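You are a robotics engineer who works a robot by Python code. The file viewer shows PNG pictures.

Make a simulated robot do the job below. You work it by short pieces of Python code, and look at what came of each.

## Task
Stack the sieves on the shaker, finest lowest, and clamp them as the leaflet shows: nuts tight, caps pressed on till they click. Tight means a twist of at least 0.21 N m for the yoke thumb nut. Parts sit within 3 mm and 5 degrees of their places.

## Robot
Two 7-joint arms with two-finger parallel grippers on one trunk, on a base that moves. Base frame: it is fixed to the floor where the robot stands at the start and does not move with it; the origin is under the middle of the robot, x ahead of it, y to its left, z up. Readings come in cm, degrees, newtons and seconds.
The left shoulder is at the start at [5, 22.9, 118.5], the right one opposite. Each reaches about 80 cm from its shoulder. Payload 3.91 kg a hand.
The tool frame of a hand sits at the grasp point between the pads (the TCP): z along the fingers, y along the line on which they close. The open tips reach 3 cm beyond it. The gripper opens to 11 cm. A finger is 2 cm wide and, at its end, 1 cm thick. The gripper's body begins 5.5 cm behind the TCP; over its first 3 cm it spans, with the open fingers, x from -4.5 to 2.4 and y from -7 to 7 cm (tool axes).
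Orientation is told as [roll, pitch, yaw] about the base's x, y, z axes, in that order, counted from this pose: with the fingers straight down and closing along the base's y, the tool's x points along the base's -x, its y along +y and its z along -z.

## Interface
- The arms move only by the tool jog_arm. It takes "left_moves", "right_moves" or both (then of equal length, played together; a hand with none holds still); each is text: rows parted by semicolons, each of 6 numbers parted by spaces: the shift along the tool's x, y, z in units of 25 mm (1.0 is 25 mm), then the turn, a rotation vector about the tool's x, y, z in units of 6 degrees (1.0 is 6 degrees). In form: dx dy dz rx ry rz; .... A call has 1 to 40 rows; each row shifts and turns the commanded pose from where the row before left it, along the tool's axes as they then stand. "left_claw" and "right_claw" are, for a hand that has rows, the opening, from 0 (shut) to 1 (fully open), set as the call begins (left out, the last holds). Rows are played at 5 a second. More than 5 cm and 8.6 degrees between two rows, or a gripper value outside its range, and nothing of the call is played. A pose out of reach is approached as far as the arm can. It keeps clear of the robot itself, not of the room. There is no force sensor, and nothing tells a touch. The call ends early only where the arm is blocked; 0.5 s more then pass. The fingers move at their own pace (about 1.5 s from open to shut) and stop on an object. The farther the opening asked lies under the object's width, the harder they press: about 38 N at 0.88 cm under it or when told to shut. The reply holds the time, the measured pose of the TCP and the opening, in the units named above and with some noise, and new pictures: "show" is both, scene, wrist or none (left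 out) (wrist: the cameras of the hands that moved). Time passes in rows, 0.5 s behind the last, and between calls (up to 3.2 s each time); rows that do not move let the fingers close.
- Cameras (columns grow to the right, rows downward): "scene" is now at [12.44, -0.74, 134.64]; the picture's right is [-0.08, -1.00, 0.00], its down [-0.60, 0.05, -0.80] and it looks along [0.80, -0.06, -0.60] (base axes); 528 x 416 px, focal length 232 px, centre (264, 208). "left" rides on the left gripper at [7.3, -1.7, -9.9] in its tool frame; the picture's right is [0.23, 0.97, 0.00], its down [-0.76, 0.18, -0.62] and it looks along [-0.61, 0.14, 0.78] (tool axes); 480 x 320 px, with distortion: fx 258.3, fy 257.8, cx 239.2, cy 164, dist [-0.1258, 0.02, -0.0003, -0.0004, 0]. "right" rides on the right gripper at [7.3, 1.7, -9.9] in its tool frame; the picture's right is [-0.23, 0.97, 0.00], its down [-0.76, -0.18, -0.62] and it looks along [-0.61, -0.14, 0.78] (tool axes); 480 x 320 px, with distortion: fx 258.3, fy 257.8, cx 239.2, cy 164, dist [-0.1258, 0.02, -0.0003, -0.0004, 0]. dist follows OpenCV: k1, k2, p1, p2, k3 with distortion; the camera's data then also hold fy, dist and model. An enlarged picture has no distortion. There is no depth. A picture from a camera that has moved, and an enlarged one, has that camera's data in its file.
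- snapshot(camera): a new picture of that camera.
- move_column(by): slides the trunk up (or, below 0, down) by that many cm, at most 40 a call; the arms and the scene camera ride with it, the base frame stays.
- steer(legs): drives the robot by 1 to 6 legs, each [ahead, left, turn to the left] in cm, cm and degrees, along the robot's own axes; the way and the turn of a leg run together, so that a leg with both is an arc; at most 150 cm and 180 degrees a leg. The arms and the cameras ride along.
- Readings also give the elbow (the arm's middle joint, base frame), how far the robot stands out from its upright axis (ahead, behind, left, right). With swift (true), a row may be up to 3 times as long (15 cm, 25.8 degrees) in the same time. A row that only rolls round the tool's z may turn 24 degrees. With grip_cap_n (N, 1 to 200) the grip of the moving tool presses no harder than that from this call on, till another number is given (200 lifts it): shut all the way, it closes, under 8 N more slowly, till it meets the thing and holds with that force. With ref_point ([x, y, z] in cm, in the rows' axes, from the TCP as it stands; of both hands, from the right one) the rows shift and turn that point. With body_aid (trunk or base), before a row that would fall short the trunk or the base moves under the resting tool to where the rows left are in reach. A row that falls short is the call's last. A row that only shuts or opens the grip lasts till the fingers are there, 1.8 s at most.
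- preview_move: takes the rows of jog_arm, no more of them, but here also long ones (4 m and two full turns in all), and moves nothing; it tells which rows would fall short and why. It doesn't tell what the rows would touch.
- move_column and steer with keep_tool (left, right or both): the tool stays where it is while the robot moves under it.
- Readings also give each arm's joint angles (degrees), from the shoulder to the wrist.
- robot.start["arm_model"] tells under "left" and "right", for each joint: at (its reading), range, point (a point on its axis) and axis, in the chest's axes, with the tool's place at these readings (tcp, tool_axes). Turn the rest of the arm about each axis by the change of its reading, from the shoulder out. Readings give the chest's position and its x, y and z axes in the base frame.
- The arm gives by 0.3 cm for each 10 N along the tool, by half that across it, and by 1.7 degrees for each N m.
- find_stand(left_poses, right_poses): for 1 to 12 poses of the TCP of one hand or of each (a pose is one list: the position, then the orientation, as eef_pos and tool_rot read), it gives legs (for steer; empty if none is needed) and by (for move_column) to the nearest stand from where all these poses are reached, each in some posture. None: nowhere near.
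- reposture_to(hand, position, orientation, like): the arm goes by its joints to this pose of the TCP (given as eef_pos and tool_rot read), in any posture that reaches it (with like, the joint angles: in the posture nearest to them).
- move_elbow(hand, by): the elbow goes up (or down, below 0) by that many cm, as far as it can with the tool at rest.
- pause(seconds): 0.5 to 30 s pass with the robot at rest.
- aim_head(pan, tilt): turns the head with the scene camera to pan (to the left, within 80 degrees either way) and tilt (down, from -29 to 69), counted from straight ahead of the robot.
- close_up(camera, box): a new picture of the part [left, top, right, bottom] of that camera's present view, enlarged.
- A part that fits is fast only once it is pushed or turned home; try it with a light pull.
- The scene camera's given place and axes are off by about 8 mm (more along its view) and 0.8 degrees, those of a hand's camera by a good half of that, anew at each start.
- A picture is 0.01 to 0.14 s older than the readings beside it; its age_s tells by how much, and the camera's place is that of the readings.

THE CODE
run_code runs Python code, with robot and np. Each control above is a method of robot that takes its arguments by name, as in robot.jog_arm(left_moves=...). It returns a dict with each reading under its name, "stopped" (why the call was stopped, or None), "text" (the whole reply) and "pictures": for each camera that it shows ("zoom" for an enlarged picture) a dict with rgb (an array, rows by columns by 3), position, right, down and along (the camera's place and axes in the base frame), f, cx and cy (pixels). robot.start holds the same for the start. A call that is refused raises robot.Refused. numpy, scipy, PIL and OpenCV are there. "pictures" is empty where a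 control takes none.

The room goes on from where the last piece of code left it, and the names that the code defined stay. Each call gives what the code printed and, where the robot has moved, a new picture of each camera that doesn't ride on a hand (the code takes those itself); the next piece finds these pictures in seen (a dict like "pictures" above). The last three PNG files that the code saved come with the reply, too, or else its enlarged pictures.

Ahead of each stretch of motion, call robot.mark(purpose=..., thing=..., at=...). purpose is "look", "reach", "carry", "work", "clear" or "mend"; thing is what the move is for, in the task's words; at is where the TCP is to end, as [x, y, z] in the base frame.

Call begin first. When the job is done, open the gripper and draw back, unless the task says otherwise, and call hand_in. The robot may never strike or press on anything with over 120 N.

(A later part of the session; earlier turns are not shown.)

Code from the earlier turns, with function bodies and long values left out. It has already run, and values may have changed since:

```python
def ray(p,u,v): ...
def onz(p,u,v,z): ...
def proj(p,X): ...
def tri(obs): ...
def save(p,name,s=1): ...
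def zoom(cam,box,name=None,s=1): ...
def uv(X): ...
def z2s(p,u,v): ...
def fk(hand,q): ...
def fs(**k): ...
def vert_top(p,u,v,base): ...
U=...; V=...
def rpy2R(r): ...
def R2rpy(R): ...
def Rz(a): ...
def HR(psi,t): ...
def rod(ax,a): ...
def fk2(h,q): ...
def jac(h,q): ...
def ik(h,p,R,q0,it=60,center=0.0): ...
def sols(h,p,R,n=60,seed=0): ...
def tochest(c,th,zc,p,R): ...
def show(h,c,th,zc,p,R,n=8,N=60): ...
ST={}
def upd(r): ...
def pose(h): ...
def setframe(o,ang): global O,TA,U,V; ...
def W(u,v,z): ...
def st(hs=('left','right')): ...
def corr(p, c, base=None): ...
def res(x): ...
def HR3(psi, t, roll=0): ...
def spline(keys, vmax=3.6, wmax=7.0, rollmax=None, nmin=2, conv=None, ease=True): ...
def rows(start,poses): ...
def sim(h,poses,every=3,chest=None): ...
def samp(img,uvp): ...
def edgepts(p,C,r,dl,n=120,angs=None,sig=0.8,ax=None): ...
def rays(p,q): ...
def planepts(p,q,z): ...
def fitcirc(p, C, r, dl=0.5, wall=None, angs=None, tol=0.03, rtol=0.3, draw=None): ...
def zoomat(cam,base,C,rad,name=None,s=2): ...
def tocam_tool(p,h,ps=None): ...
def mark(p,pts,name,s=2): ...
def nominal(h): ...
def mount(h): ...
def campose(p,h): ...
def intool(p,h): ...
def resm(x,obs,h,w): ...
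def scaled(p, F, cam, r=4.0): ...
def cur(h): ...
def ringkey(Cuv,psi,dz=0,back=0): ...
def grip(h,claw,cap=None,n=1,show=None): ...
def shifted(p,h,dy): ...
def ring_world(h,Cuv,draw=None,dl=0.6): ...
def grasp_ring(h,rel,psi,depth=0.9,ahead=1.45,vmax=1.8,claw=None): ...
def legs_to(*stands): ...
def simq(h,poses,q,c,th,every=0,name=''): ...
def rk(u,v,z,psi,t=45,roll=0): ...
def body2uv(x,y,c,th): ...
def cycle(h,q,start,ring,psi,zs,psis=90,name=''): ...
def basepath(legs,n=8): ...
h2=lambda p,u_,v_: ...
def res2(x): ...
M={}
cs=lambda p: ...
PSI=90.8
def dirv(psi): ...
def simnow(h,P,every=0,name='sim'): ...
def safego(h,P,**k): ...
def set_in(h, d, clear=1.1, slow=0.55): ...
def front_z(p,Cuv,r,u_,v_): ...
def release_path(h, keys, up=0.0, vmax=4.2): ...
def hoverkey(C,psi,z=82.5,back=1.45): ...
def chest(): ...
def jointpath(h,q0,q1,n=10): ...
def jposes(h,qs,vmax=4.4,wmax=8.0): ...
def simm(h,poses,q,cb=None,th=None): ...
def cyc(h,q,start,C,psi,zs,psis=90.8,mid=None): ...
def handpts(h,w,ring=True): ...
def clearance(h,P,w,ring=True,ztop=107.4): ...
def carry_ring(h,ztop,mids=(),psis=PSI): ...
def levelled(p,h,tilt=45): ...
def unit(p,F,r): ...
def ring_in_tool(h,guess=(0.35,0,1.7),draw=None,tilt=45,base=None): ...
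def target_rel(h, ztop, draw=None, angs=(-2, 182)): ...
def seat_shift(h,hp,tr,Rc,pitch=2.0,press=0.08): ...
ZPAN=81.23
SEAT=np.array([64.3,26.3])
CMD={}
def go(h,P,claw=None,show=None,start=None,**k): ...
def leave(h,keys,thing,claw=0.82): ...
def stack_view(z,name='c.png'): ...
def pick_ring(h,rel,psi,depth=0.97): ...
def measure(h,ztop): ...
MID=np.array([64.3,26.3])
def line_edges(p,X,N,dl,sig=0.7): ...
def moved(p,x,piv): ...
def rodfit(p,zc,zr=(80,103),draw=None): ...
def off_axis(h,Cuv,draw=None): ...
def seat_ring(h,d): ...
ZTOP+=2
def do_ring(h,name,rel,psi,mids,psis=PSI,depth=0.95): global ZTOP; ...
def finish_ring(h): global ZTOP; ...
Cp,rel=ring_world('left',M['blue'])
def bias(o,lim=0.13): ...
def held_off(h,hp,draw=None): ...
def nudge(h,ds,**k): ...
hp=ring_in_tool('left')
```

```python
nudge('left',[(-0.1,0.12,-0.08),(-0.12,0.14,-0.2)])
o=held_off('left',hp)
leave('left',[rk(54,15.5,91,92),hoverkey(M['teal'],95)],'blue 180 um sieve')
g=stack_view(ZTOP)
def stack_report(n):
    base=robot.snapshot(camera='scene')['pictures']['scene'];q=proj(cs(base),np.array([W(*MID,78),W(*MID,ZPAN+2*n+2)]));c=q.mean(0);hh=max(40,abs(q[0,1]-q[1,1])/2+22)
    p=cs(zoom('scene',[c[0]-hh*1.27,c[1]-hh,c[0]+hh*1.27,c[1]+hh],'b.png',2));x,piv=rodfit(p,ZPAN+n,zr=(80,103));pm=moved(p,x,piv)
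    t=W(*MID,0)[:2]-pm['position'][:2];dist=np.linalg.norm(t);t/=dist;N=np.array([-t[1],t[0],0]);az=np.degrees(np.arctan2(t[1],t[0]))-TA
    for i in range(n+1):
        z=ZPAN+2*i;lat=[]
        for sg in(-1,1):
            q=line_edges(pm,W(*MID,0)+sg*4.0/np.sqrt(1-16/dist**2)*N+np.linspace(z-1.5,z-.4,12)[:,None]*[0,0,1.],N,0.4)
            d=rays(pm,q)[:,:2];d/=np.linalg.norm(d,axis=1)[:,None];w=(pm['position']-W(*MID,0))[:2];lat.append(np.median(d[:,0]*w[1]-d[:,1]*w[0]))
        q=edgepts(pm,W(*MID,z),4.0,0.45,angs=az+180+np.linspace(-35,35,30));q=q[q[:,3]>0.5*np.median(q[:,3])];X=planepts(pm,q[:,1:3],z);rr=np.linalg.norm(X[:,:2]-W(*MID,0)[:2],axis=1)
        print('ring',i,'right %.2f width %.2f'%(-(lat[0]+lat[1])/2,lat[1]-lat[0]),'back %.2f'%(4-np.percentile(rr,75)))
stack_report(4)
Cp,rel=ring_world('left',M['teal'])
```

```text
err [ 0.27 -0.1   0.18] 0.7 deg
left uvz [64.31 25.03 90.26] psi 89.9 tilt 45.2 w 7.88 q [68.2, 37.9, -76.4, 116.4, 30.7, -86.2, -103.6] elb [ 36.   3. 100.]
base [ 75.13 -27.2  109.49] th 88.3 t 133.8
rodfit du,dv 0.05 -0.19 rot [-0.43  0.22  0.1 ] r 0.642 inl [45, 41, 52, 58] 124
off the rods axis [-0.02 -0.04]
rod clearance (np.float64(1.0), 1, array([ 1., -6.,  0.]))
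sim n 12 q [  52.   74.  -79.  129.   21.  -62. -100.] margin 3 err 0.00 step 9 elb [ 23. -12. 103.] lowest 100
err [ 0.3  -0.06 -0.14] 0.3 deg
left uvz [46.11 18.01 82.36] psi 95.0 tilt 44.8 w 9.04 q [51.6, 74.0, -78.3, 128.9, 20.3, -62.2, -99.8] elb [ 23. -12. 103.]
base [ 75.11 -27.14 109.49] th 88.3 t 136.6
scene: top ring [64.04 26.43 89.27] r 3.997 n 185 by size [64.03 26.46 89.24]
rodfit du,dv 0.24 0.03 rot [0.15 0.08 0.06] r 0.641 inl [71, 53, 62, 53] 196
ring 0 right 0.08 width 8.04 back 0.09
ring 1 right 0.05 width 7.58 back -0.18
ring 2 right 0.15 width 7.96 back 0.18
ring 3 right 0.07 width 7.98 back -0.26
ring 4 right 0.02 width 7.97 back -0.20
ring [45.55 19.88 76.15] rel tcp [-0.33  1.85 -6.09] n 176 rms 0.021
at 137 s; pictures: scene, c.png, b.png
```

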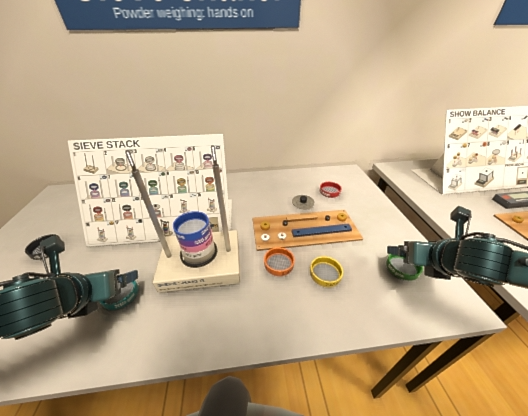

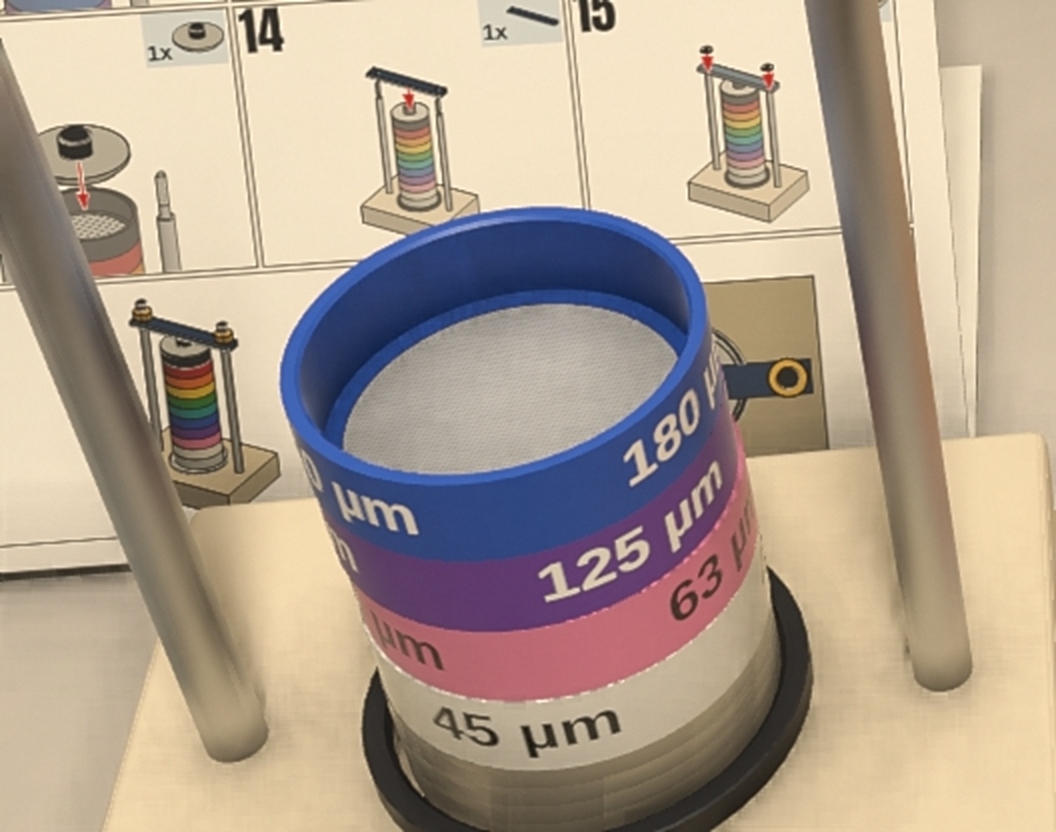

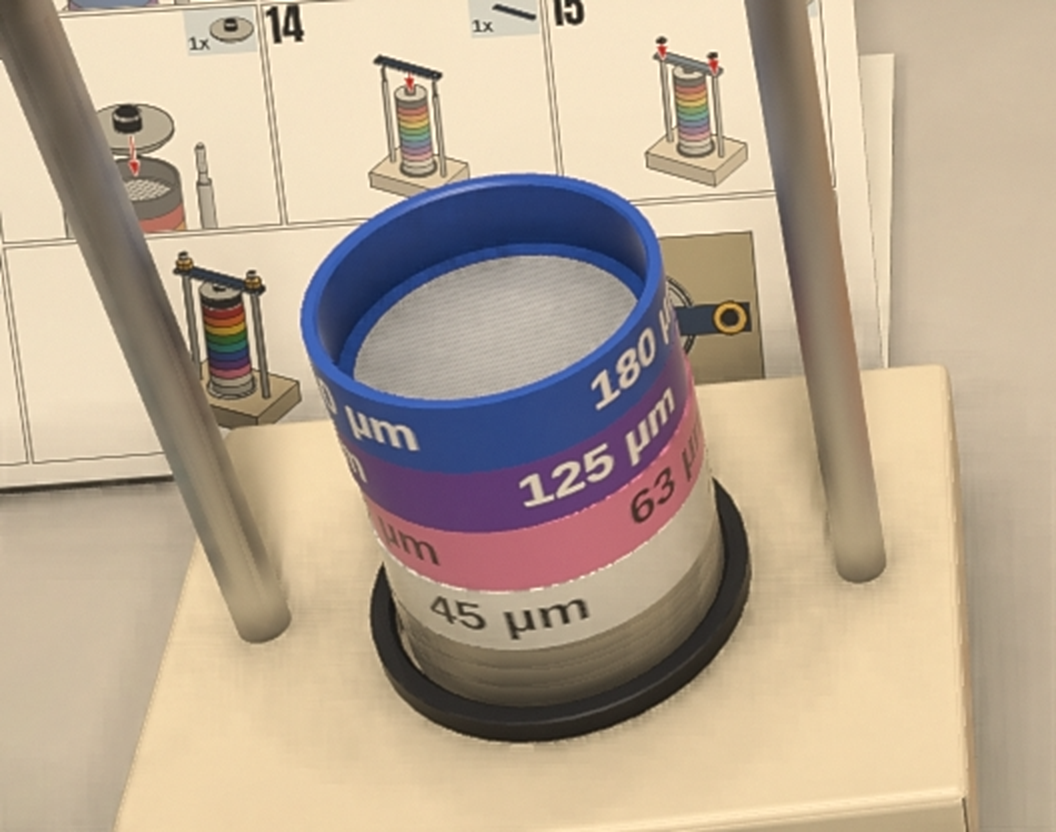

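```python
def finish_ring(h):
    global ZTOP
    hp=ring_in_tool(h,draw='a.png');tr,Rc=target_rel(h,ZTOP,draw='b.png');d=seat_shift(h,hp,tr,Rc,press=-0.04)
    B=robot.snapshot(camera=h)['pictures'][h];C=uv(campose(B,h)[0])+tr;o=off_axis(h,C)
    assert abs(C[2]-ZTOP)<0.3 and np.linalg.norm(o)<0.35 and abs(hp[1])<0.15,(C,o)
    e,zr,hp2=seat_ring(h,d+bias(o,0.1))
    assert abs(zr-(ZTOP+2))<0.33 and np.linalg.norm(hp2-hp)<0.1
    ZTOP+=2;o=held_off(h,hp2)-[0.02,0.0]
    if np.linalg.norm(o)>0.12:
        nudge(h,[(-o[0]*.6,-o[1]*.6,0),(-o[0]*1.1,-o[1]*1.1,0)]);o=held_off(h,hp2)
do_ring('left','teal 250 um sieve',rel,95,[],depth=1.0)
```

```text
err [-0.07 -0.03 -0.01] 0.3 deg
left uvz [45.84 18.39 77.26] psi 95.1 tilt 44.8 w 9.73 q [46.4, 70.4, -80.5, 122.8, 12.3, -58.1, -95.8] elb [ 24. -11. 101.]
base [ 75.12 -27.15 109.49] th 88.3 t 138.0
held: ahead/left/up [ 1.49  0.05 -1.2 ] n 126 rms 0.008
width 7.88 t 138.7
rod clearance (np.float64(3.1), 7, array([ 2.6, -1.2,  4.7]))
sim n 10 q [ 71.  39. -74. 129.  35. -98. -99.] margin 5 err 0.02 step 9 elb [ 35.   3. 102.] lowest 102
err [ 0.21 -0.27  0.28] 0.3 deg
left uvz [64.61 19.01 94.55] psi 90.6 tilt 45.2 w 7.88 q [70.8, 38.3, -74.0, 129.2, 34.7, -98.6, -98.8] elb [ 35.   3. 102.]
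base [ 75.25 -27.25 109.65] th 88.3 t 141.1
held: ahead/left/up [ 1.51 -0.01 -1.2 ] n 128 rms 0.011
target at given z [64.34 26.47 89.27] r 3.969 by size [64.35 26.54 89.13] n 114 rms 0.013 tcp [64.58 19.07 94.41]
shift [-0.23  5.96 -2.04]
rodfit du,dv 0.01 -0.17 rot [-0.41  0.13  0.06] r 0.636 inl [34, 46, 69, 53] 163
off the rods axis [0.06 0.06]
rod clearance (np.float64(1.0), 4, array([1., 6., 0.]))
sim n 9 q [  70.   37.  -75.  117.   33.  -89. -105.] margin 16 err 0.01 step 4 elb [ 36.   3. 101.] lowest 101
err [-0.19  0.12 -0.22] 0.1 deg
left uvz [64.16 25.07 92.29] psi 90.6 tilt 45.2 w 7.88 q [70.0, 37.7, -74.8, 116.8, 33.1, -88.2, -104.9] elb [ 36.   3. 101.]
base [ 75.24 -27.26 109.65] th 88.3 t 143.3
held: ahead/left/up [ 1.51 -0.01 -1.2 ] n 131 rms 0.015
rim now at 91.12
rodfit du,dv 0.04 -0.07 rot [-0.27  0.27  0.05] r 0.640 inl [42, 37, 58, 66] 127
off the rods axis [-0.2   0.16]
err [-0.38  0.08 -0.02] 0.1 deg
left uvz [64.21 24.84 92.49] psi 90.6 tilt 45.2 w 7.88 q [70.0, 37.5, -74.9, 117.2, 32.9, -88.7, -104.5] elb [ 36.   4. 101.]
base [ 75.25 -27.27 109.65] th 88.3 t 144.1
rodfit du,dv 0.03 -0.08 rot [-0.35  0.23  0.28] r 0.645 inl [47, 39, 58, 72] 126
off the rods axis [ 0.03 -0.07]
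at 144 s; pictures: scene, a.png, b.png
```

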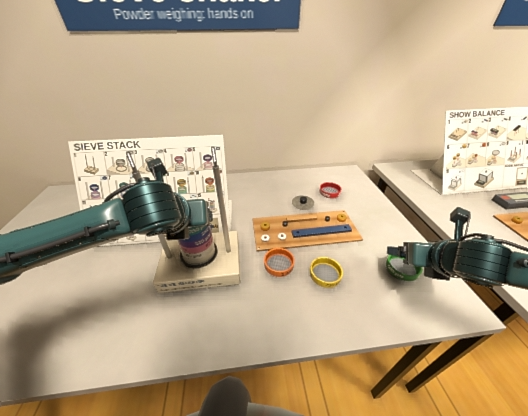

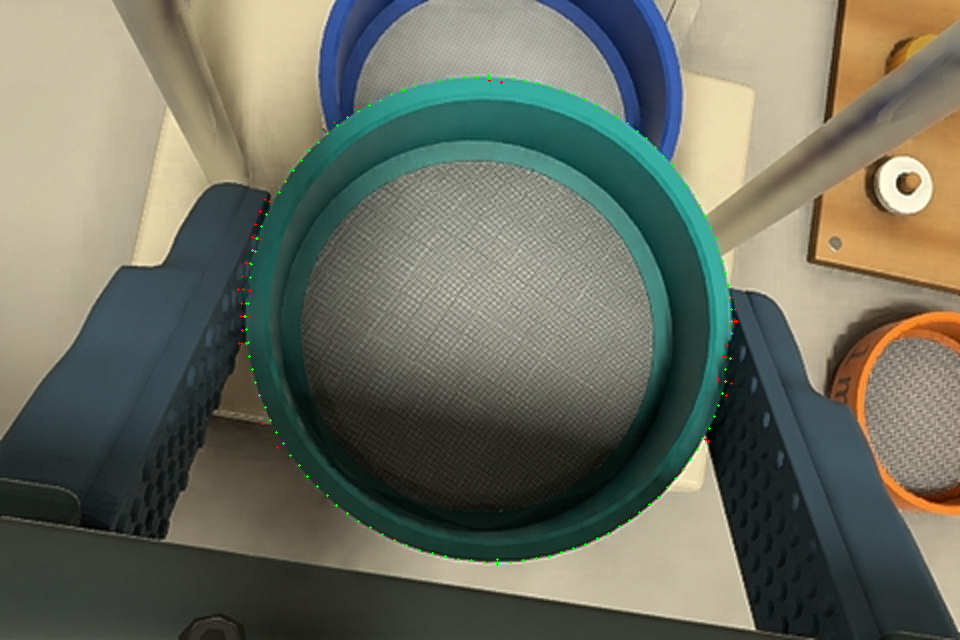

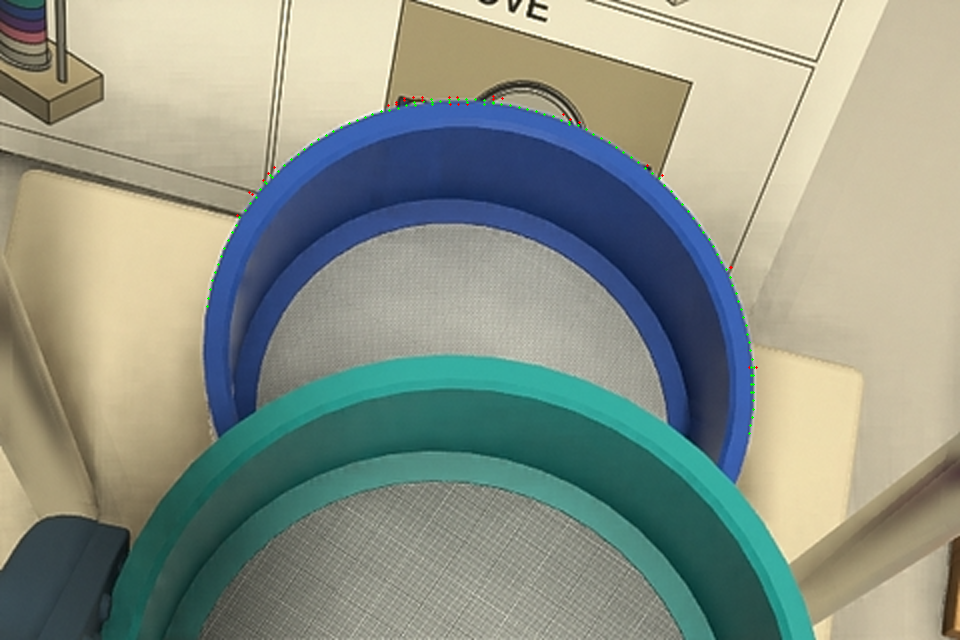

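```python
leave('left',[rk(48,16,93,98),rk(26,22,85,114)],'teal 250 um sieve')
g=stack_view(ZTOP);stack_report(5)
Cp,rel=ring_world('right',M['green'])
do_ring('right','green 500 um sieve',rel,75,[rk(104,16.5,87,82),rk(88,16,94,92)],psis=98,depth=0.95)
```

```text
rod clearance (np.float64(1.0), 1, array([ 1., -6.,  0.]))
sim n 16 q [  54.   86.  -74.  107.   37.  -48. -109.] margin 4 err 0.02 step 9 elb [ 22. -17. 108.] lowest 101
err [-0.29  0.12 -0.11] 0.2 deg
left uvz [25.71 22.12 84.89] psi 114.2 tilt 45.1 w 9.02 q [51.8, 86.2, -71.3, 107.1, 36.9, -47.9, -108.7] elb [ 22. -17. 108.]
base [ 75.24 -27.25 109.65] th 88.3 t 147.7
scene: top ring [64.06 26.38 91.27] r 3.998 n 180 by size [64.06 26.4  91.26]
rodfit du,dv 0.24 0.03 rot [0.12 0.08 0.02] r 0.641 inl [75, 64, 68, 57] 216
ring 0 right 0.07 width 8.04 back 0.10
ring 1 right 0.05 width 7.57 back -0.16
ring 2 right 0.08 width 7.87 back 0.17
ring 3 right 0.10 width 7.99 back -0.27
ring 4 right 0.10 width 8.00 back -0.28
ring 5 right 0.03 width 7.98 back 0.14
ring [116.87  18.98  76.2 ] rel tcp [ 0.45  1.83 -6.2 ] n 209 rms 0.025
err [-0.06  0.28  0.02] 0.4 deg
right uvz [116.45  17.94  77.07] psi 74.9 tilt 45.4 w 9.84 q [54.1, 77.9, -88.3, 113.6, 15.3, -46.4, -93.4] elb [128. -17. 105.]
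base [ 75.24 -27.25 109.65] th 88.3 t 149.1
held: ahead/left/up [ 1.28 -0.07 -0.88] n 117 rms 0.012
width 7.77 t 150.1
rod clearance (np.float64(3.3), 14, array([2.6, 1.2, 4.7]))
sim n 17 q [ 81.  -1. -82.  99.  37. -96. -97.] margin 7 err 0.02 step 8 elb [ 97.   8. 105.] lowest 103
err [0.06 0.01 0.49] 0.5 deg
right uvz [65.33 19.35 96.76] psi 98.4 tilt 45.2 w 7.77 q [82.5, -0.3, -82.2, 100.0, 38.4, -95.8, -96.3] elb [ 97.   8. 106.]
base [ 75.14 -27.17 109.43] th 88.3 t 153.8
held: ahead/left/up [ 1.3   0.05 -1.5 ] n 117 rms 0.014
target at given z [64.25 26.37 91.27] r 3.980 by size [64.23 26.41 91.18] n 116 rms 0.013 tcp [65.28 19.27 96.69]
shift [-0.8   5.86 -1.98]
rodfit du,dv 0.12 -0.10 rot [-0.35 -0.27  0.11] r 0.633 inl [53, 64, 55, 45] 174
off the rods axis [0.05 0.01]
rod clearance (np.float64(0.8), 3, array([1., 6., 0.]))
sim n 9 q [  82.   -2.  -83.   87.   37.  -86. -103.] margin 20 err 0.01 step 4 elb [ 96.   8. 105.] lowest 105
err [ 0.16 -0.06  0.  ] 0.1 deg
right uvz [64.66 25.19 94.78] psi 98.5 tilt 45.1 w 7.77 q [81.5, -1.6, -83.3, 87.3, 37.2, -86.0, -102.6] elb [ 96.   8. 105.]
base [ 75.13 -27.19 109.44] th 88.3 t 156.2
held: ahead/left/up [ 1.3   0.05 -1.49] n 119 rms 0.014
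rim now at 93.23
rodfit du,dv 0.06 -0.00 rot [ 0.01 -0.15  0.12] r 0.639 inl [49, 53, 45, 50] 121
off the rods axis [ 0.14 -0.06]
err [ 0.11 -0.07 -0.08] 0.3 deg
right uvz [64.47 25.24 94.7 ] psi 98.3 tilt 44.9 w 7.77 q [81.5, -1.8, -83.3, 86.8, 37.3, -86.0, -102.7] elb [ 96.   8. 105.]
base [ 75.14 -27.21 109.44] th 88.3 t 156.7
rodfit du,dv 0.02 -0.12 rot [-0.02 -0.2   0.29] r 0.644 inl [59, 49, 45, 51] 108
off the rods axis [0.15 0.04]
at 157 s; pictures: scene, c.png, a.png, b.png
```

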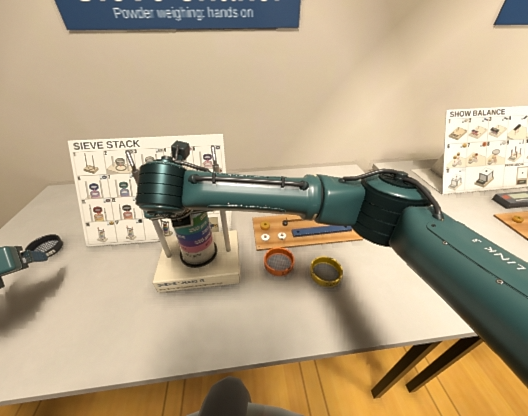

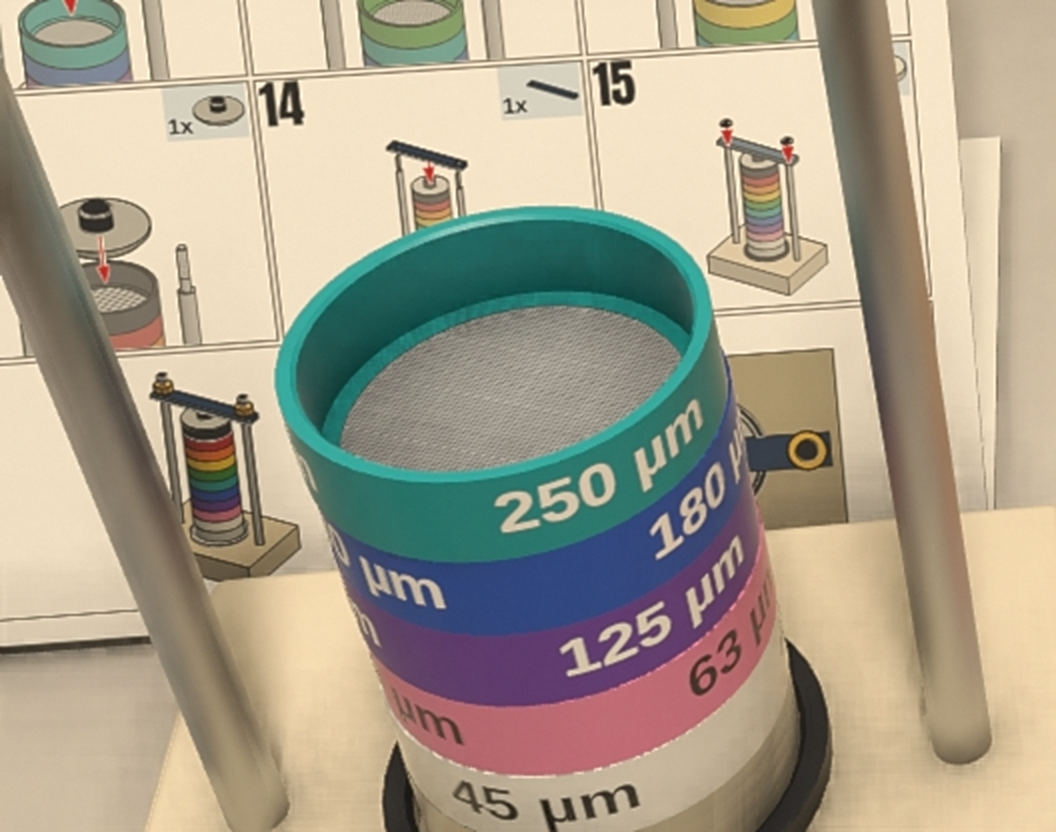

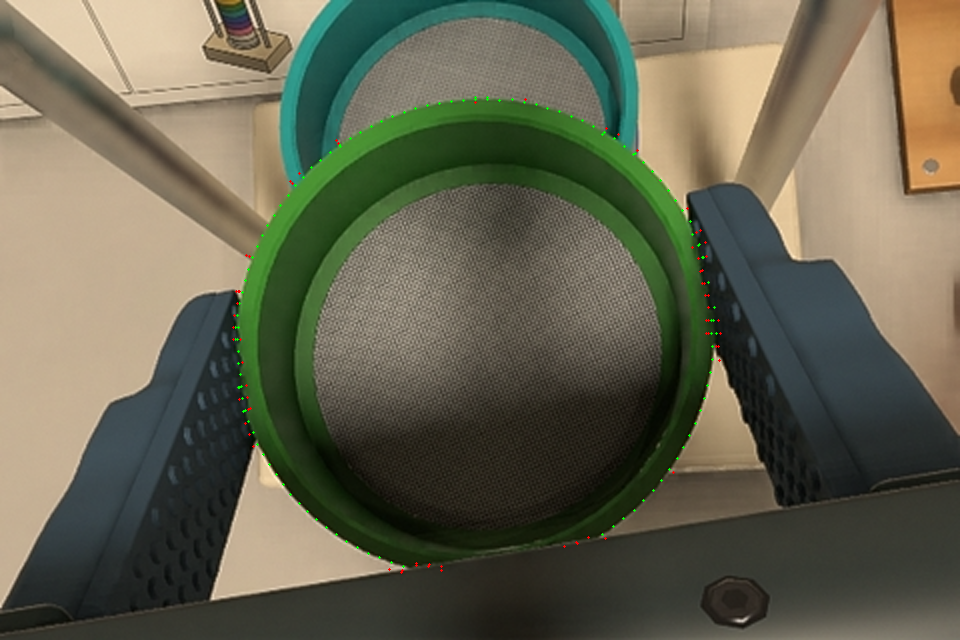

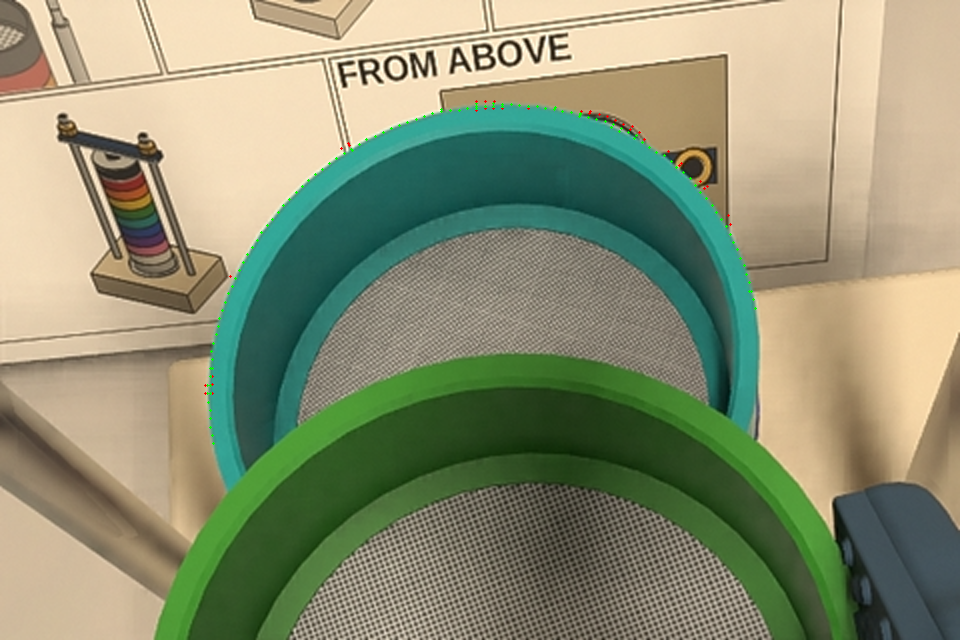

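```python
leave('right',[rk(80,15.5,94,98),hoverkey(M['yellow'],95)],'green 500 um sieve')
g=stack_view(ZTOP);stack_report(6)
Cp,rel=ring_world('right',M['yellow'])
robot.mark(purpose='reach',thing='yellow 710 um sieve',at=list(W(96.1,17.7,77.2)))
pick_ring('right',rel,95,0.92)
hp=ring_in_tool('right');st(('right',));print(uv(CMD['right'][0]))
```

```text
rod clearance (np.float64(0.8), 2, array([1., 6., 0.]))
sim n 15 q [  64.   59.  -91.  128.   21.  -65. -102.] margin 10 err 0.00 step 9 elb [124.  -8. 102.] lowest 102
err [ 0.19 -0.12 -0.11] 0.3 deg
right uvz [96.32 17.52 82.39] psi 94.9 tilt 44.7 w 9.06 q [64.0, 59.5, -90.6, 128.2, 20.9, -65.2, -101.9] elb [124.  -8. 102.]
base [ 75.14 -27.17 109.43] th 88.3 t 160.4
scene: top ring [64.1  26.41 93.27] r 3.994 n 177 by size [64.08 26.48 93.22]
rodfit du,dv 0.26 0.02 rot [0.13 0.09 0.03] r 0.639 inl [89, 70, 69, 65] 235
ring 0 right 0.07 width 8.04 back 0.09
ring 1 right 0.07 width 7.70 back -0.15
ring 2 right 0.13 width 7.96 back 0.16
ring 3 right 0.10 width 7.99 back -0.25
ring 4 right 0.11 width 7.99 back -0.29
ring 5 right -0.02 width 7.86 back -0.28
ring 6 right 0.09 width 7.98 back 0.12
ring [96.07 19.67 76.23] rel tcp [-0.27  2.03 -6.09] n 211 rms 0.026
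err [-0.07  0.04  0.08] 0.2 deg
right uvz [96.12 18.16 77.3 ] psi 94.7 tilt 45.1 w 9.75 q [58.0, 56.3, -92.7, 121.4, 12.2, -60.7, -98.4] elb [123.  -8.  99.]
base [ 75.14 -27.17 109.44] th 88.3 t 161.7
held: ahead/left/up [ 1.4  -0.06 -1.02] n 125 rms 0.013
width 7.87 t 162.5
held: ahead/left/up [ 1.4   0.05 -1.02] n 129 rms 0.015
right uvz [96.11 18.15 77.3 ] psi 94.7 tilt 45.1 w 7.87 q [58.0, 56.3, -92.7, 121.4, 12.2, -60.7, -98.4] elb [123.  -7.  99.]
base [ 75.14 -27.17 109.43] th 88.3 t 162.5
[96.18 18.11 77.22]
at 163 s; pictures: scene, c.png, b.png
```

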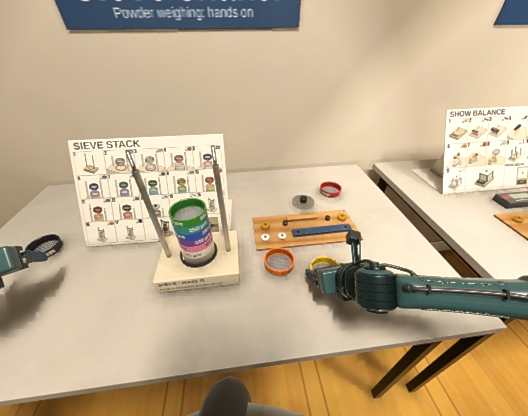

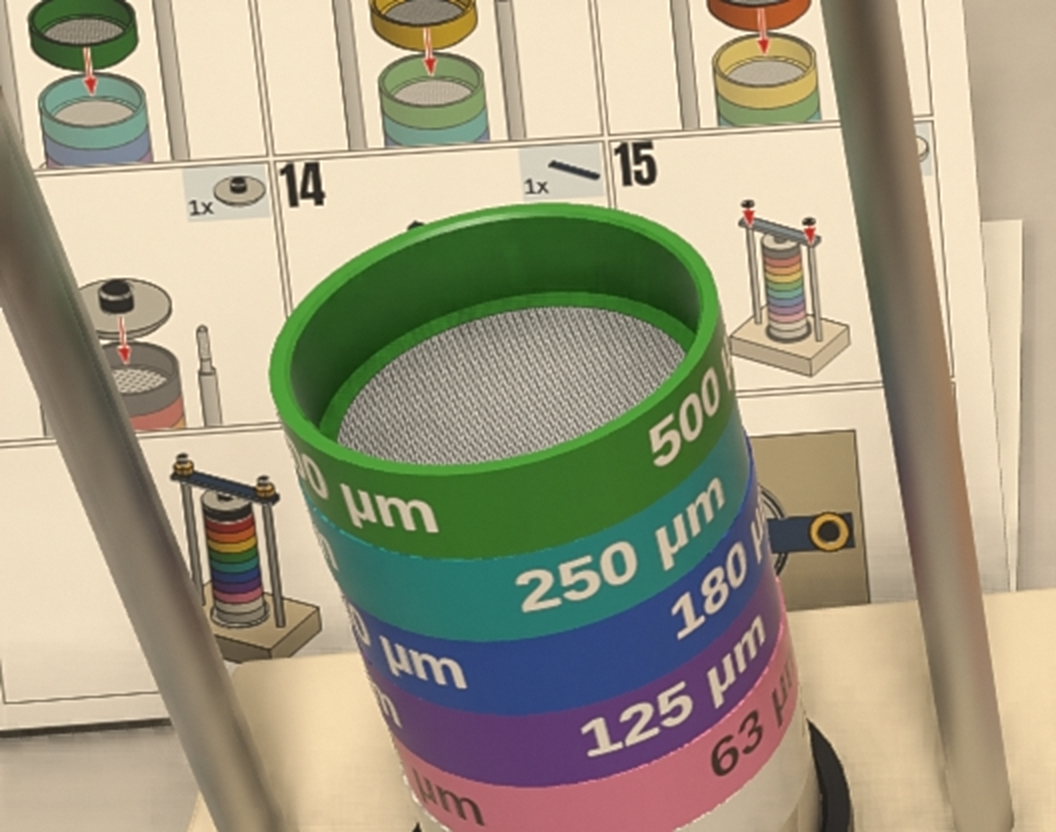

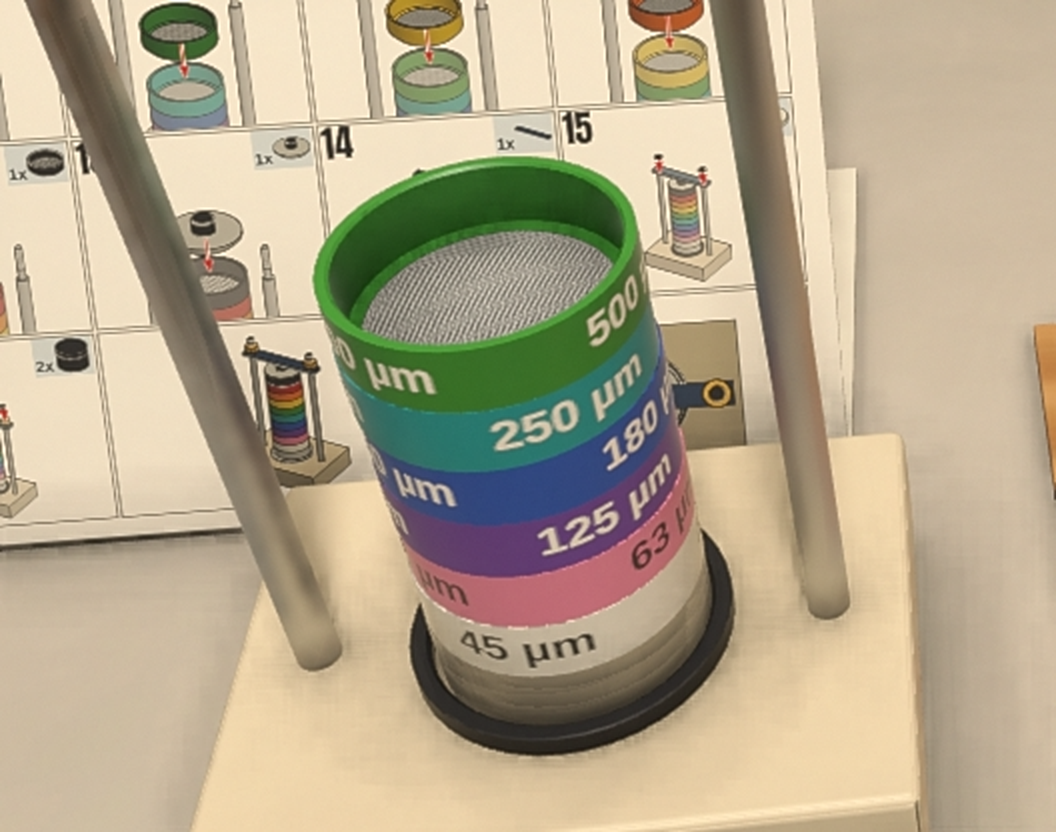

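```python
def carry_ring(h,ztop,mids=(),psis=PSI):
    k=cur(h);zf=ztop+3.0;s_=-1 if h=='left' else 1;p,R=pose(h)
    d=dirv(psis);A_=np.r_[SEAT,zf+2.1]-(1.42+5.6)*d;k[2]+=0.55
    keys=[k,[k[0],k[1],k[2]+2.5]+k[3:]]+list(mids)+[rk(SEAT[0]+s_*8,16.8,zf+2.2,psis),rk(*A_,psis)]
    P=[(p+[0,0,0.12],R),(p+[0,0,0.55],R)]+spline(keys,vmax=3.8);cl=clearance(h,P,7.8);print('rod clearance',cl);assert cl[0]>0.9
    r=safego(h,P);assert 7.6<ST[h+'_width']<8.0
robot.mark(purpose='carry',thing='yellow 710 um sieve onto the stack',at=list(W(64.3,24.9,ZTOP+3)))
carry_ring('right',ZTOP,mids=[rk(87,16.5,91,97)],psis=98)
finish_ring('right')
leave('right',[rk(76,16,96,99),hoverkey(M['orange'],100)],'yellow 710 um sieve')
stack_report(7)
Cp,rel=ring_world('right',M['orange'],draw='a.png')
```

```text
rod clearance (np.float64(3.3), 12, array([2.6, 1.2, 4.7]))
sim n 15 q [ 85.  -1. -81. 100.  41. -97. -97.] margin 11 err 0.02 step 7 elb [ 97.   8. 107.] lowest 99
err [ 0.08 -0.1  -0.11] 0.5 deg
right uvz [65.35 19.25 98.26] psi 98.6 tilt 45.0 w 7.87 q [84.2, -0.1, -81.3, 100.4, 40.5, -96.3, -96.8] elb [ 97.   8. 107.]
base [ 75.14 -27.21 109.86] th 88.3 t 165.9
held: ahead/left/up [ 1.42  0.05 -1.  ] n 125 rms 0.016
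target at given z [64.34 26.43 93.27] r 3.997 by size [64.34 26.43 93.26] n 121 rms 0.015 tcp [65.44 19.11 98.38]
shift [-0.84  5.93 -2.08]
rodfit du,dv 0.06 -0.11 rot [-0.34 -0.26  0.05] r 0.634 inl [62, 66, 53, 57] 173
off the rods axis [0.09 0.03]
rod clearance (np.float64(0.9), 3, array([1., 6., 0.]))
sim n 9 q [  83.   -2.  -83.   87.   39.  -86. -103.] margin 20 err 0.01 step 4 elb [ 96.   8. 106.] lowest 106
err [ 0.15 -0.1   0.15] 0.5 deg
right uvz [64.59 25.08 96.33] psi 98.7 tilt 45.4 w 7.87 q [83.2, -1.6, -82.8, 87.2, 38.8, -86.3, -103.4] elb [ 96.   8. 107.]
base [ 75.16 -27.23 109.86] th 88.3 t 167.9
held: ahead/left/up [ 1.41  0.04 -1.01] n 130 rms 0.015
rim now at 95.34
rodfit du,dv 0.09 -0.01 rot [-0.08 -0.07  0.12] r 0.640 inl [64, 56, 49, 54] 119
off the rods axis [0.05 0.18]
err [ 0.12 -0.06  0.04] 0.2 deg
right uvz [64.52 24.92 96.22] psi 98.8 tilt 45.0 w 7.87 q [83.0, -1.6, -82.9, 87.6, 38.8, -86.5, -103.0] elb [ 97.   8. 106.]
base [ 75.15 -27.2  109.85] th 88.3 t 168.5
rodfit du,dv 0.17 -0.03 rot [-0.11 -0.21  0.17] r 0.638 inl [66, 55, 47, 39] 121
off the rods axis [ 0.07 -0.04]
rod clearance (np.float64(0.8), 0, array([1., 6., 0.]))
sim n 13 q [  68.   37.  -92.  114.   23.  -69. -102.] margin 15 err 0.00 step 9 elb [116.   1. 100.] lowest 100
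err [ 0.   -0.13  0.07] 0.3 deg
right uvz [84.95 22.2  82.57] psi 99.9 tilt 45.0 w 8.98 q [68.4, 36.9, -92.3, 114.5, 23.6, -69.7, -101.4] elb [116.   1. 100.]
base [ 75.15 -27.2  109.86] th 88.3 t 171.4
rodfit du,dv 0.26 0.03 rot [0.16 0.09 0.04] r 0.639 inl [84, 73, 74, 66] 249
ring 0 right 0.07 width 8.04 back 0.10
ring 1 right 0.05 width 7.60 back -0.13
ring 2 right 0.06 width 7.82 back 0.16
ring 3 right 0.11 width 7.99 back -0.24
ring 4 right 0.10 width 7.98 back -0.26
ring 5 right 0.04 width 7.97 back -0.27
ring 6 right 0.02 width 7.97 back 0.00
ring 7 right 0.01 width 7.97 back 0.05
ring [84.86 24.15 76.  ] rel tcp [-0.19  1.9  -6.41] n 224 rms 0.026
at 171 s; pictures: scene, b.png, a.png
```

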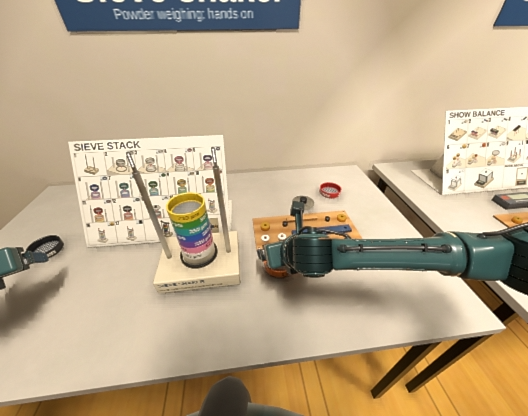

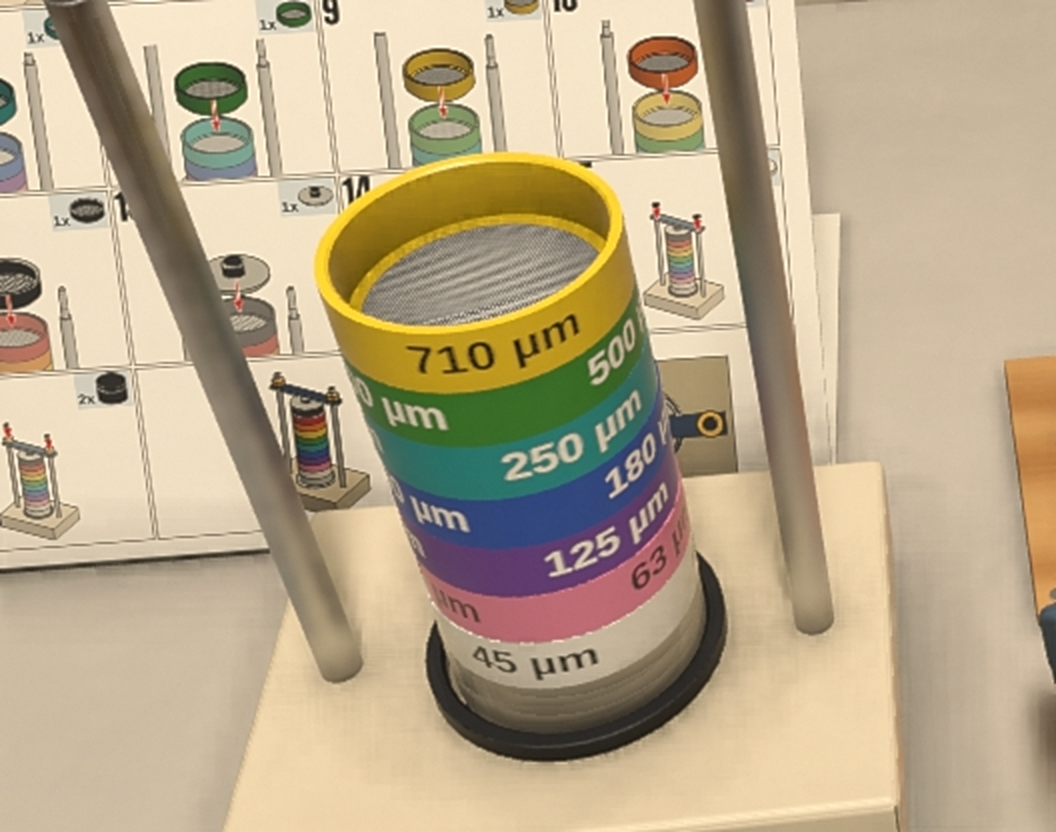

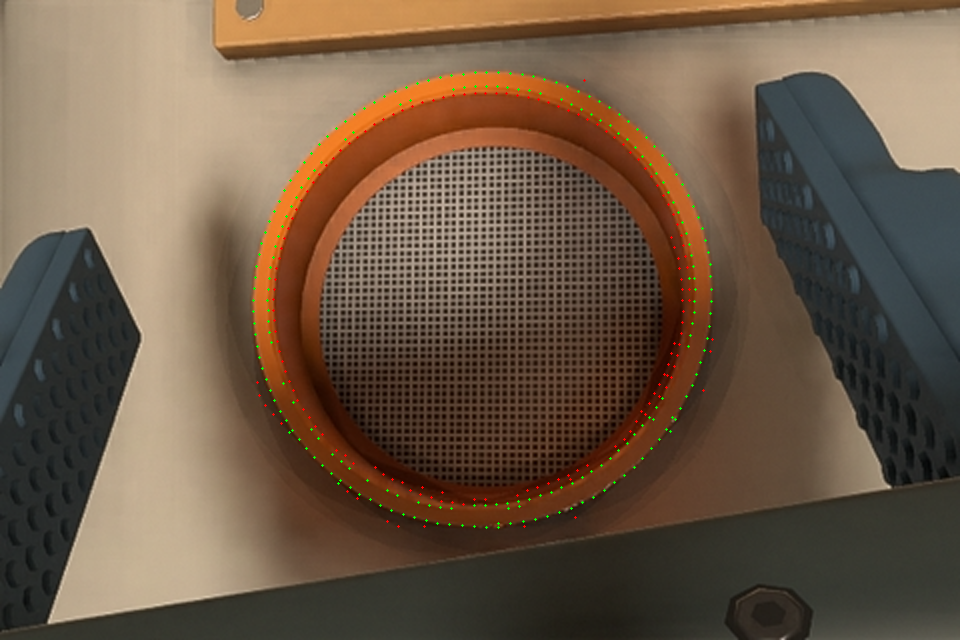

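```python
Hw=zoom('right',[150,0,330,120],'c.png',2)
do_ring('right','orange 1 mm sieve',rel,100,[rk(81,18,90,99)],psis=98,depth=0.95)
```

```text
err [0.06 0.06 0.12] 0.5 deg
right uvz [85.07 22.73 77.23] psi 99.9 tilt 44.9 w 9.79 q [63.4, 35.2, -94.9, 108.0, 17.2, -64.2, -100.0] elb [115.   0.  98.]
base [ 75.15 -27.2  109.86] th 88.3 t 173.0
held: ahead/left/up [ 1.32  0.07 -1.06] n 119 rms 0.012
width 7.77 t 173.8
rod clearance (np.float64(3.3), 11, array([2.6, 1.2, 4.7]))
sim n 14 q [ 87.  -1. -80.  99.  43. -97. -98.] margin 14 err 0.02 step 7 elb [ 97.   8. 108.] lowest 98
err [-0.24  0.16  0.16] 0.3 deg
right uvz [ 65.03  19.5  100.53] psi 97.9 tilt 44.8 w 7.77 q [87.0, -1.1, -79.8, 98.7, 43.2, -97.4, -97.5] elb [ 96.   8. 109.]
base [ 75.14 -27.21 109.86] th 88.3 t 177.0
held: ahead/left/up [ 1.33  0.05 -1.03] n 121 rms 0.017
target at given z [64.29 26.32 95.27] r 3.987 by size [64.28 26.35 95.21] n 108 rms 0.011 tcp [ 65.19  19.45 100.51]
shift [-0.67  5.59 -2.22]
rodfit du,dv 0.08 -0.16 rot [-0.34 -0.13  0.05] r 0.635 inl [69, 65, 59, 61] 173
off the rods axis [ 0.06 -0.11]
rod clearance (np.float64(1.0), 3, array([1., 6., 0.]))
sim n 9 q [  85.   -3.  -82.   86.   41.  -88. -104.] margin 19 err 0.01 step 4 elb [ 96.   8. 108.] lowest 108
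err [ 0.4  -0.16  0.04] 0.2 deg
right uvz [64.73 25.03 98.35] psi 98.0 tilt 45.0 w 7.77 q [85.5, -1.8, -81.6, 87.2, 41.1, -87.9, -103.7] elb [ 96.   8. 108.]
base [ 75.15 -27.24 109.86] th 88.3 t 179.1
held: ahead/left/up [ 1.33  0.05 -1.04] n 115 rms 0.017
rim now at 97.31
rodfit du,dv 0.05 -0.07 rot [ 0.25 -0.08  0.13] r 0.643 inl [64, 51, 50, 60] 98
off the rods axis [0.22 0.01]
err [ 0.36 -0.02  0.14] 0.2 deg
right uvz [64.48 25.16 98.45] psi 97.7 tilt 45.0 w 7.77 q [85.6, -2.3, -81.6, 86.6, 41.1, -88.0, -103.8] elb [ 96.   8. 108.]
base [ 75.16 -27.23 109.86] th 88.3 t 179.7
rodfit du,dv 0.18 -0.14 rot [0.08 0.12 0.29] r 0.641 inl [66, 61, 54, 45] 121
off the rods axis [0.06 0.01]
at 180 s; pictures: scene, c.png, a.png, b.png
```

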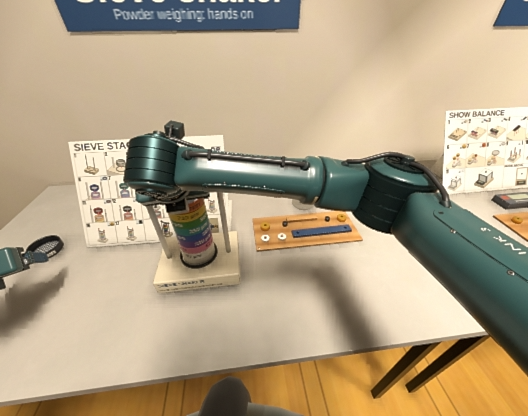

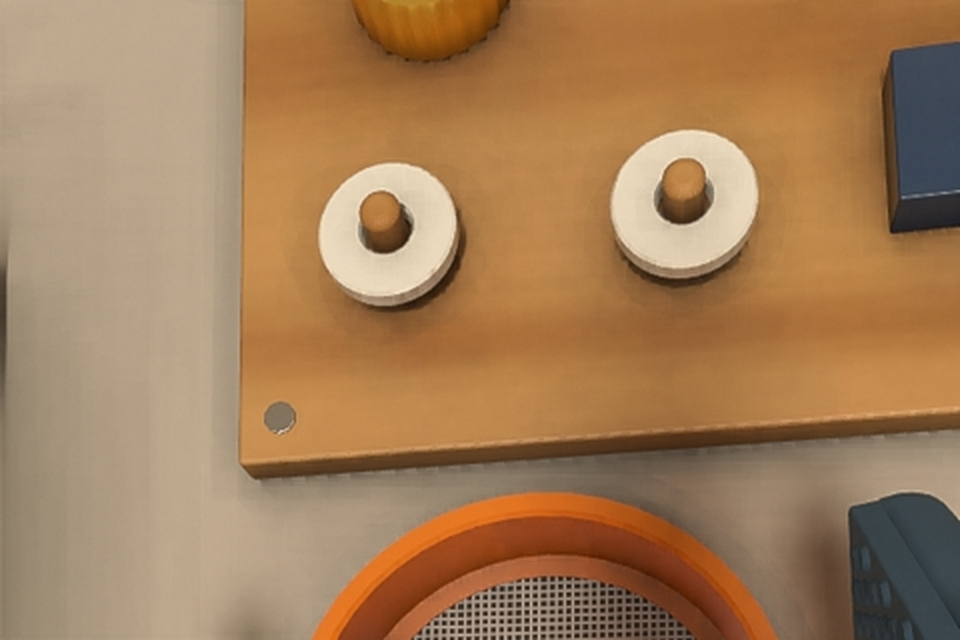

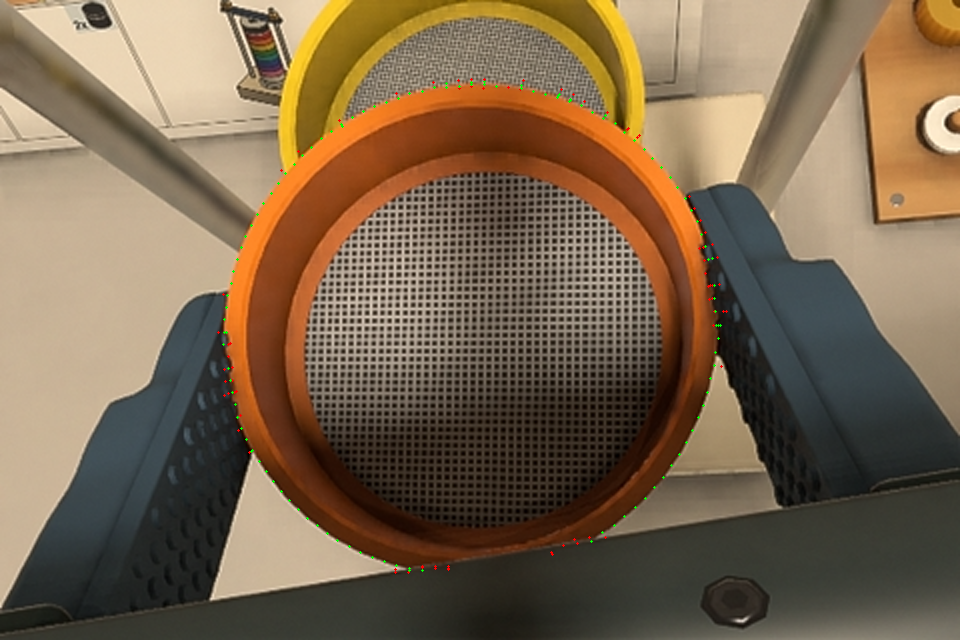

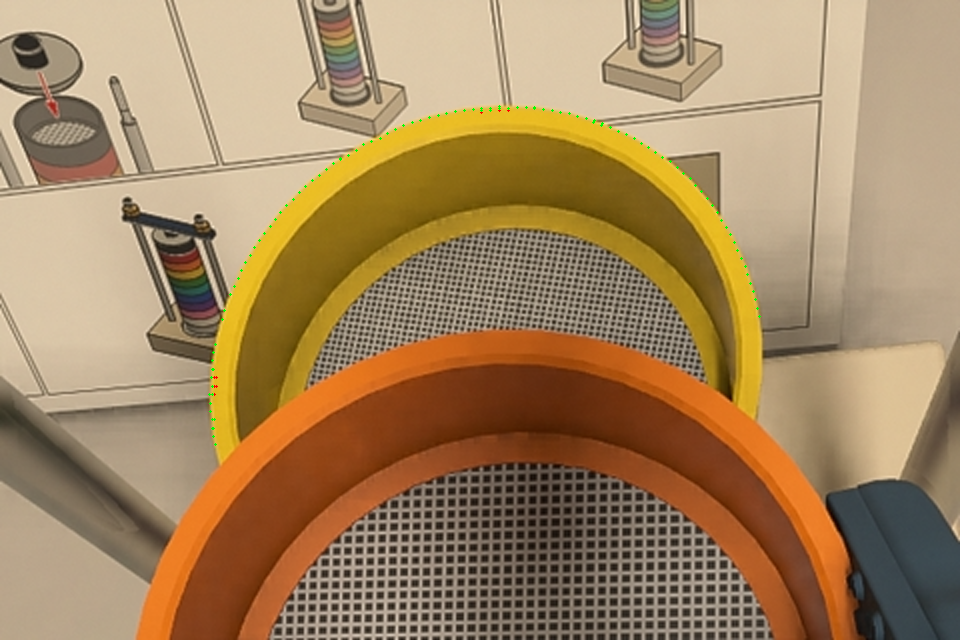

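```python
leave('right',[rk(78,16,99,98),rk(100,28,88,85)],'orange 1 mm sieve')
stack_report(8)
CB=(72,-23,109.8);TH=105
def chain(h,q,keys,name):
    q,mm,em,dq,low=simm(h,spline(keys,vmax=4),q,CB,TH);print(name,q.round(0),'margin %.0f err %.2f step %.0f low %.0f'%(mm,em,dq,low));return q
def restand(h):
    q=np.array(ST[h+'_joint angles']);c=uv(np.array(ST['chest position']))
    for s_ in np.linspace(0,1,8): q=simm(h,[pose(h)],q,c+(np.array(CB)-c)*s_,88.3+(TH-88.3)*s_)[0]
    return q
q=restand('right');print(q.round(0))
q=chain('right',q,[cur('right'),hoverkey(M['red'],78),hoverkey(M['red'],78,77.2)],'red pick')
q=chain('right',q,[hoverkey(M['red'],78,77.2),hoverkey(M['red'],78,82),rk(96,30,92,90),rk(73,16.8,102.5,103),rk(65.9,19.4,102.4,103),rk(64.6,24.9,100.3,103)],'red place')
q=restand('left');print(q.round(0))
q=chain('left',q,[cur('left'),hoverkey(M['black'],116),hoverkey(M['black'],116,77.2)],'black pick')
q=chain('left',q,[hoverkey(M['black'],116,77.2),hoverkey(M['black'],116,82),rk(32,20,94,105),rk(56,16.8,104.5,91),rk(64.3,19.3,104.4,91),rk(64.3,24.9,102.3,91)],'black place')
```

```text
rod clearance (np.float64(0.8), 2, array([1., 6., 0.]))
sim n 16 q [  71.   53.  -82.  110.   35.  -67. -110.] margin 13 err 0.00 step 9 elb [122.  -4. 103.] lowest 103
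err [ 0.38  0.01 -0.12] 0.5 deg
right uvz [100.38  28.01  87.88] psi 85.3 tilt 45.4 w 9.05 q [70.2, 53.4, -81.6, 109.9, 34.6, -66.2, -110.4] elb [122.  -5. 103.]
base [ 75.15 -27.2  109.86] th 88.3 t 183.5
rodfit du,dv 0.25 0.02 rot [0.19 0.1  0.06] r 0.638 inl [82, 75, 84, 73] 261
ring 0 right 0.06 width 8.06 back 0.11
ring 1 right 0.09 width 7.70 back -0.20
ring 2 right 0.06 width 7.79 back 0.18
ring 3 right 0.07 width 7.99 back -0.26
ring 4 right 0.05 width 7.99 back -0.17
ring 5 right -0.03 width 7.95 back -0.29
ring 6 right -0.12 width 8.01 back -0.06
ring 7 right -0.19 width 7.98 back 0.08
ring 8 right -0.16 width 7.99 back 0.12
[ 63.  91. -83. 131.  30. -60. -99.]
red pick [  64.   49.  -80.   45.   56.  -31. -139.] margin 15 err 0.02 step 14 low 101
red place [  85.   25.  -77.  118.   45. -101.  -95.] margin 0 err 1.71 step 14 low 101
[  58.   63.  -71.  106.   33.  -59. -116.]
black pick [  62.   35.  -72.   53.   41.  -40. -135.] margin 36 err 0.02 step 12 low 98
black place [  86.   12.  -75.  107.   46.  -94. -107.] margin 11 err 0.02 step 12 low 98
at 183 s; pictures: scene, b.png
```

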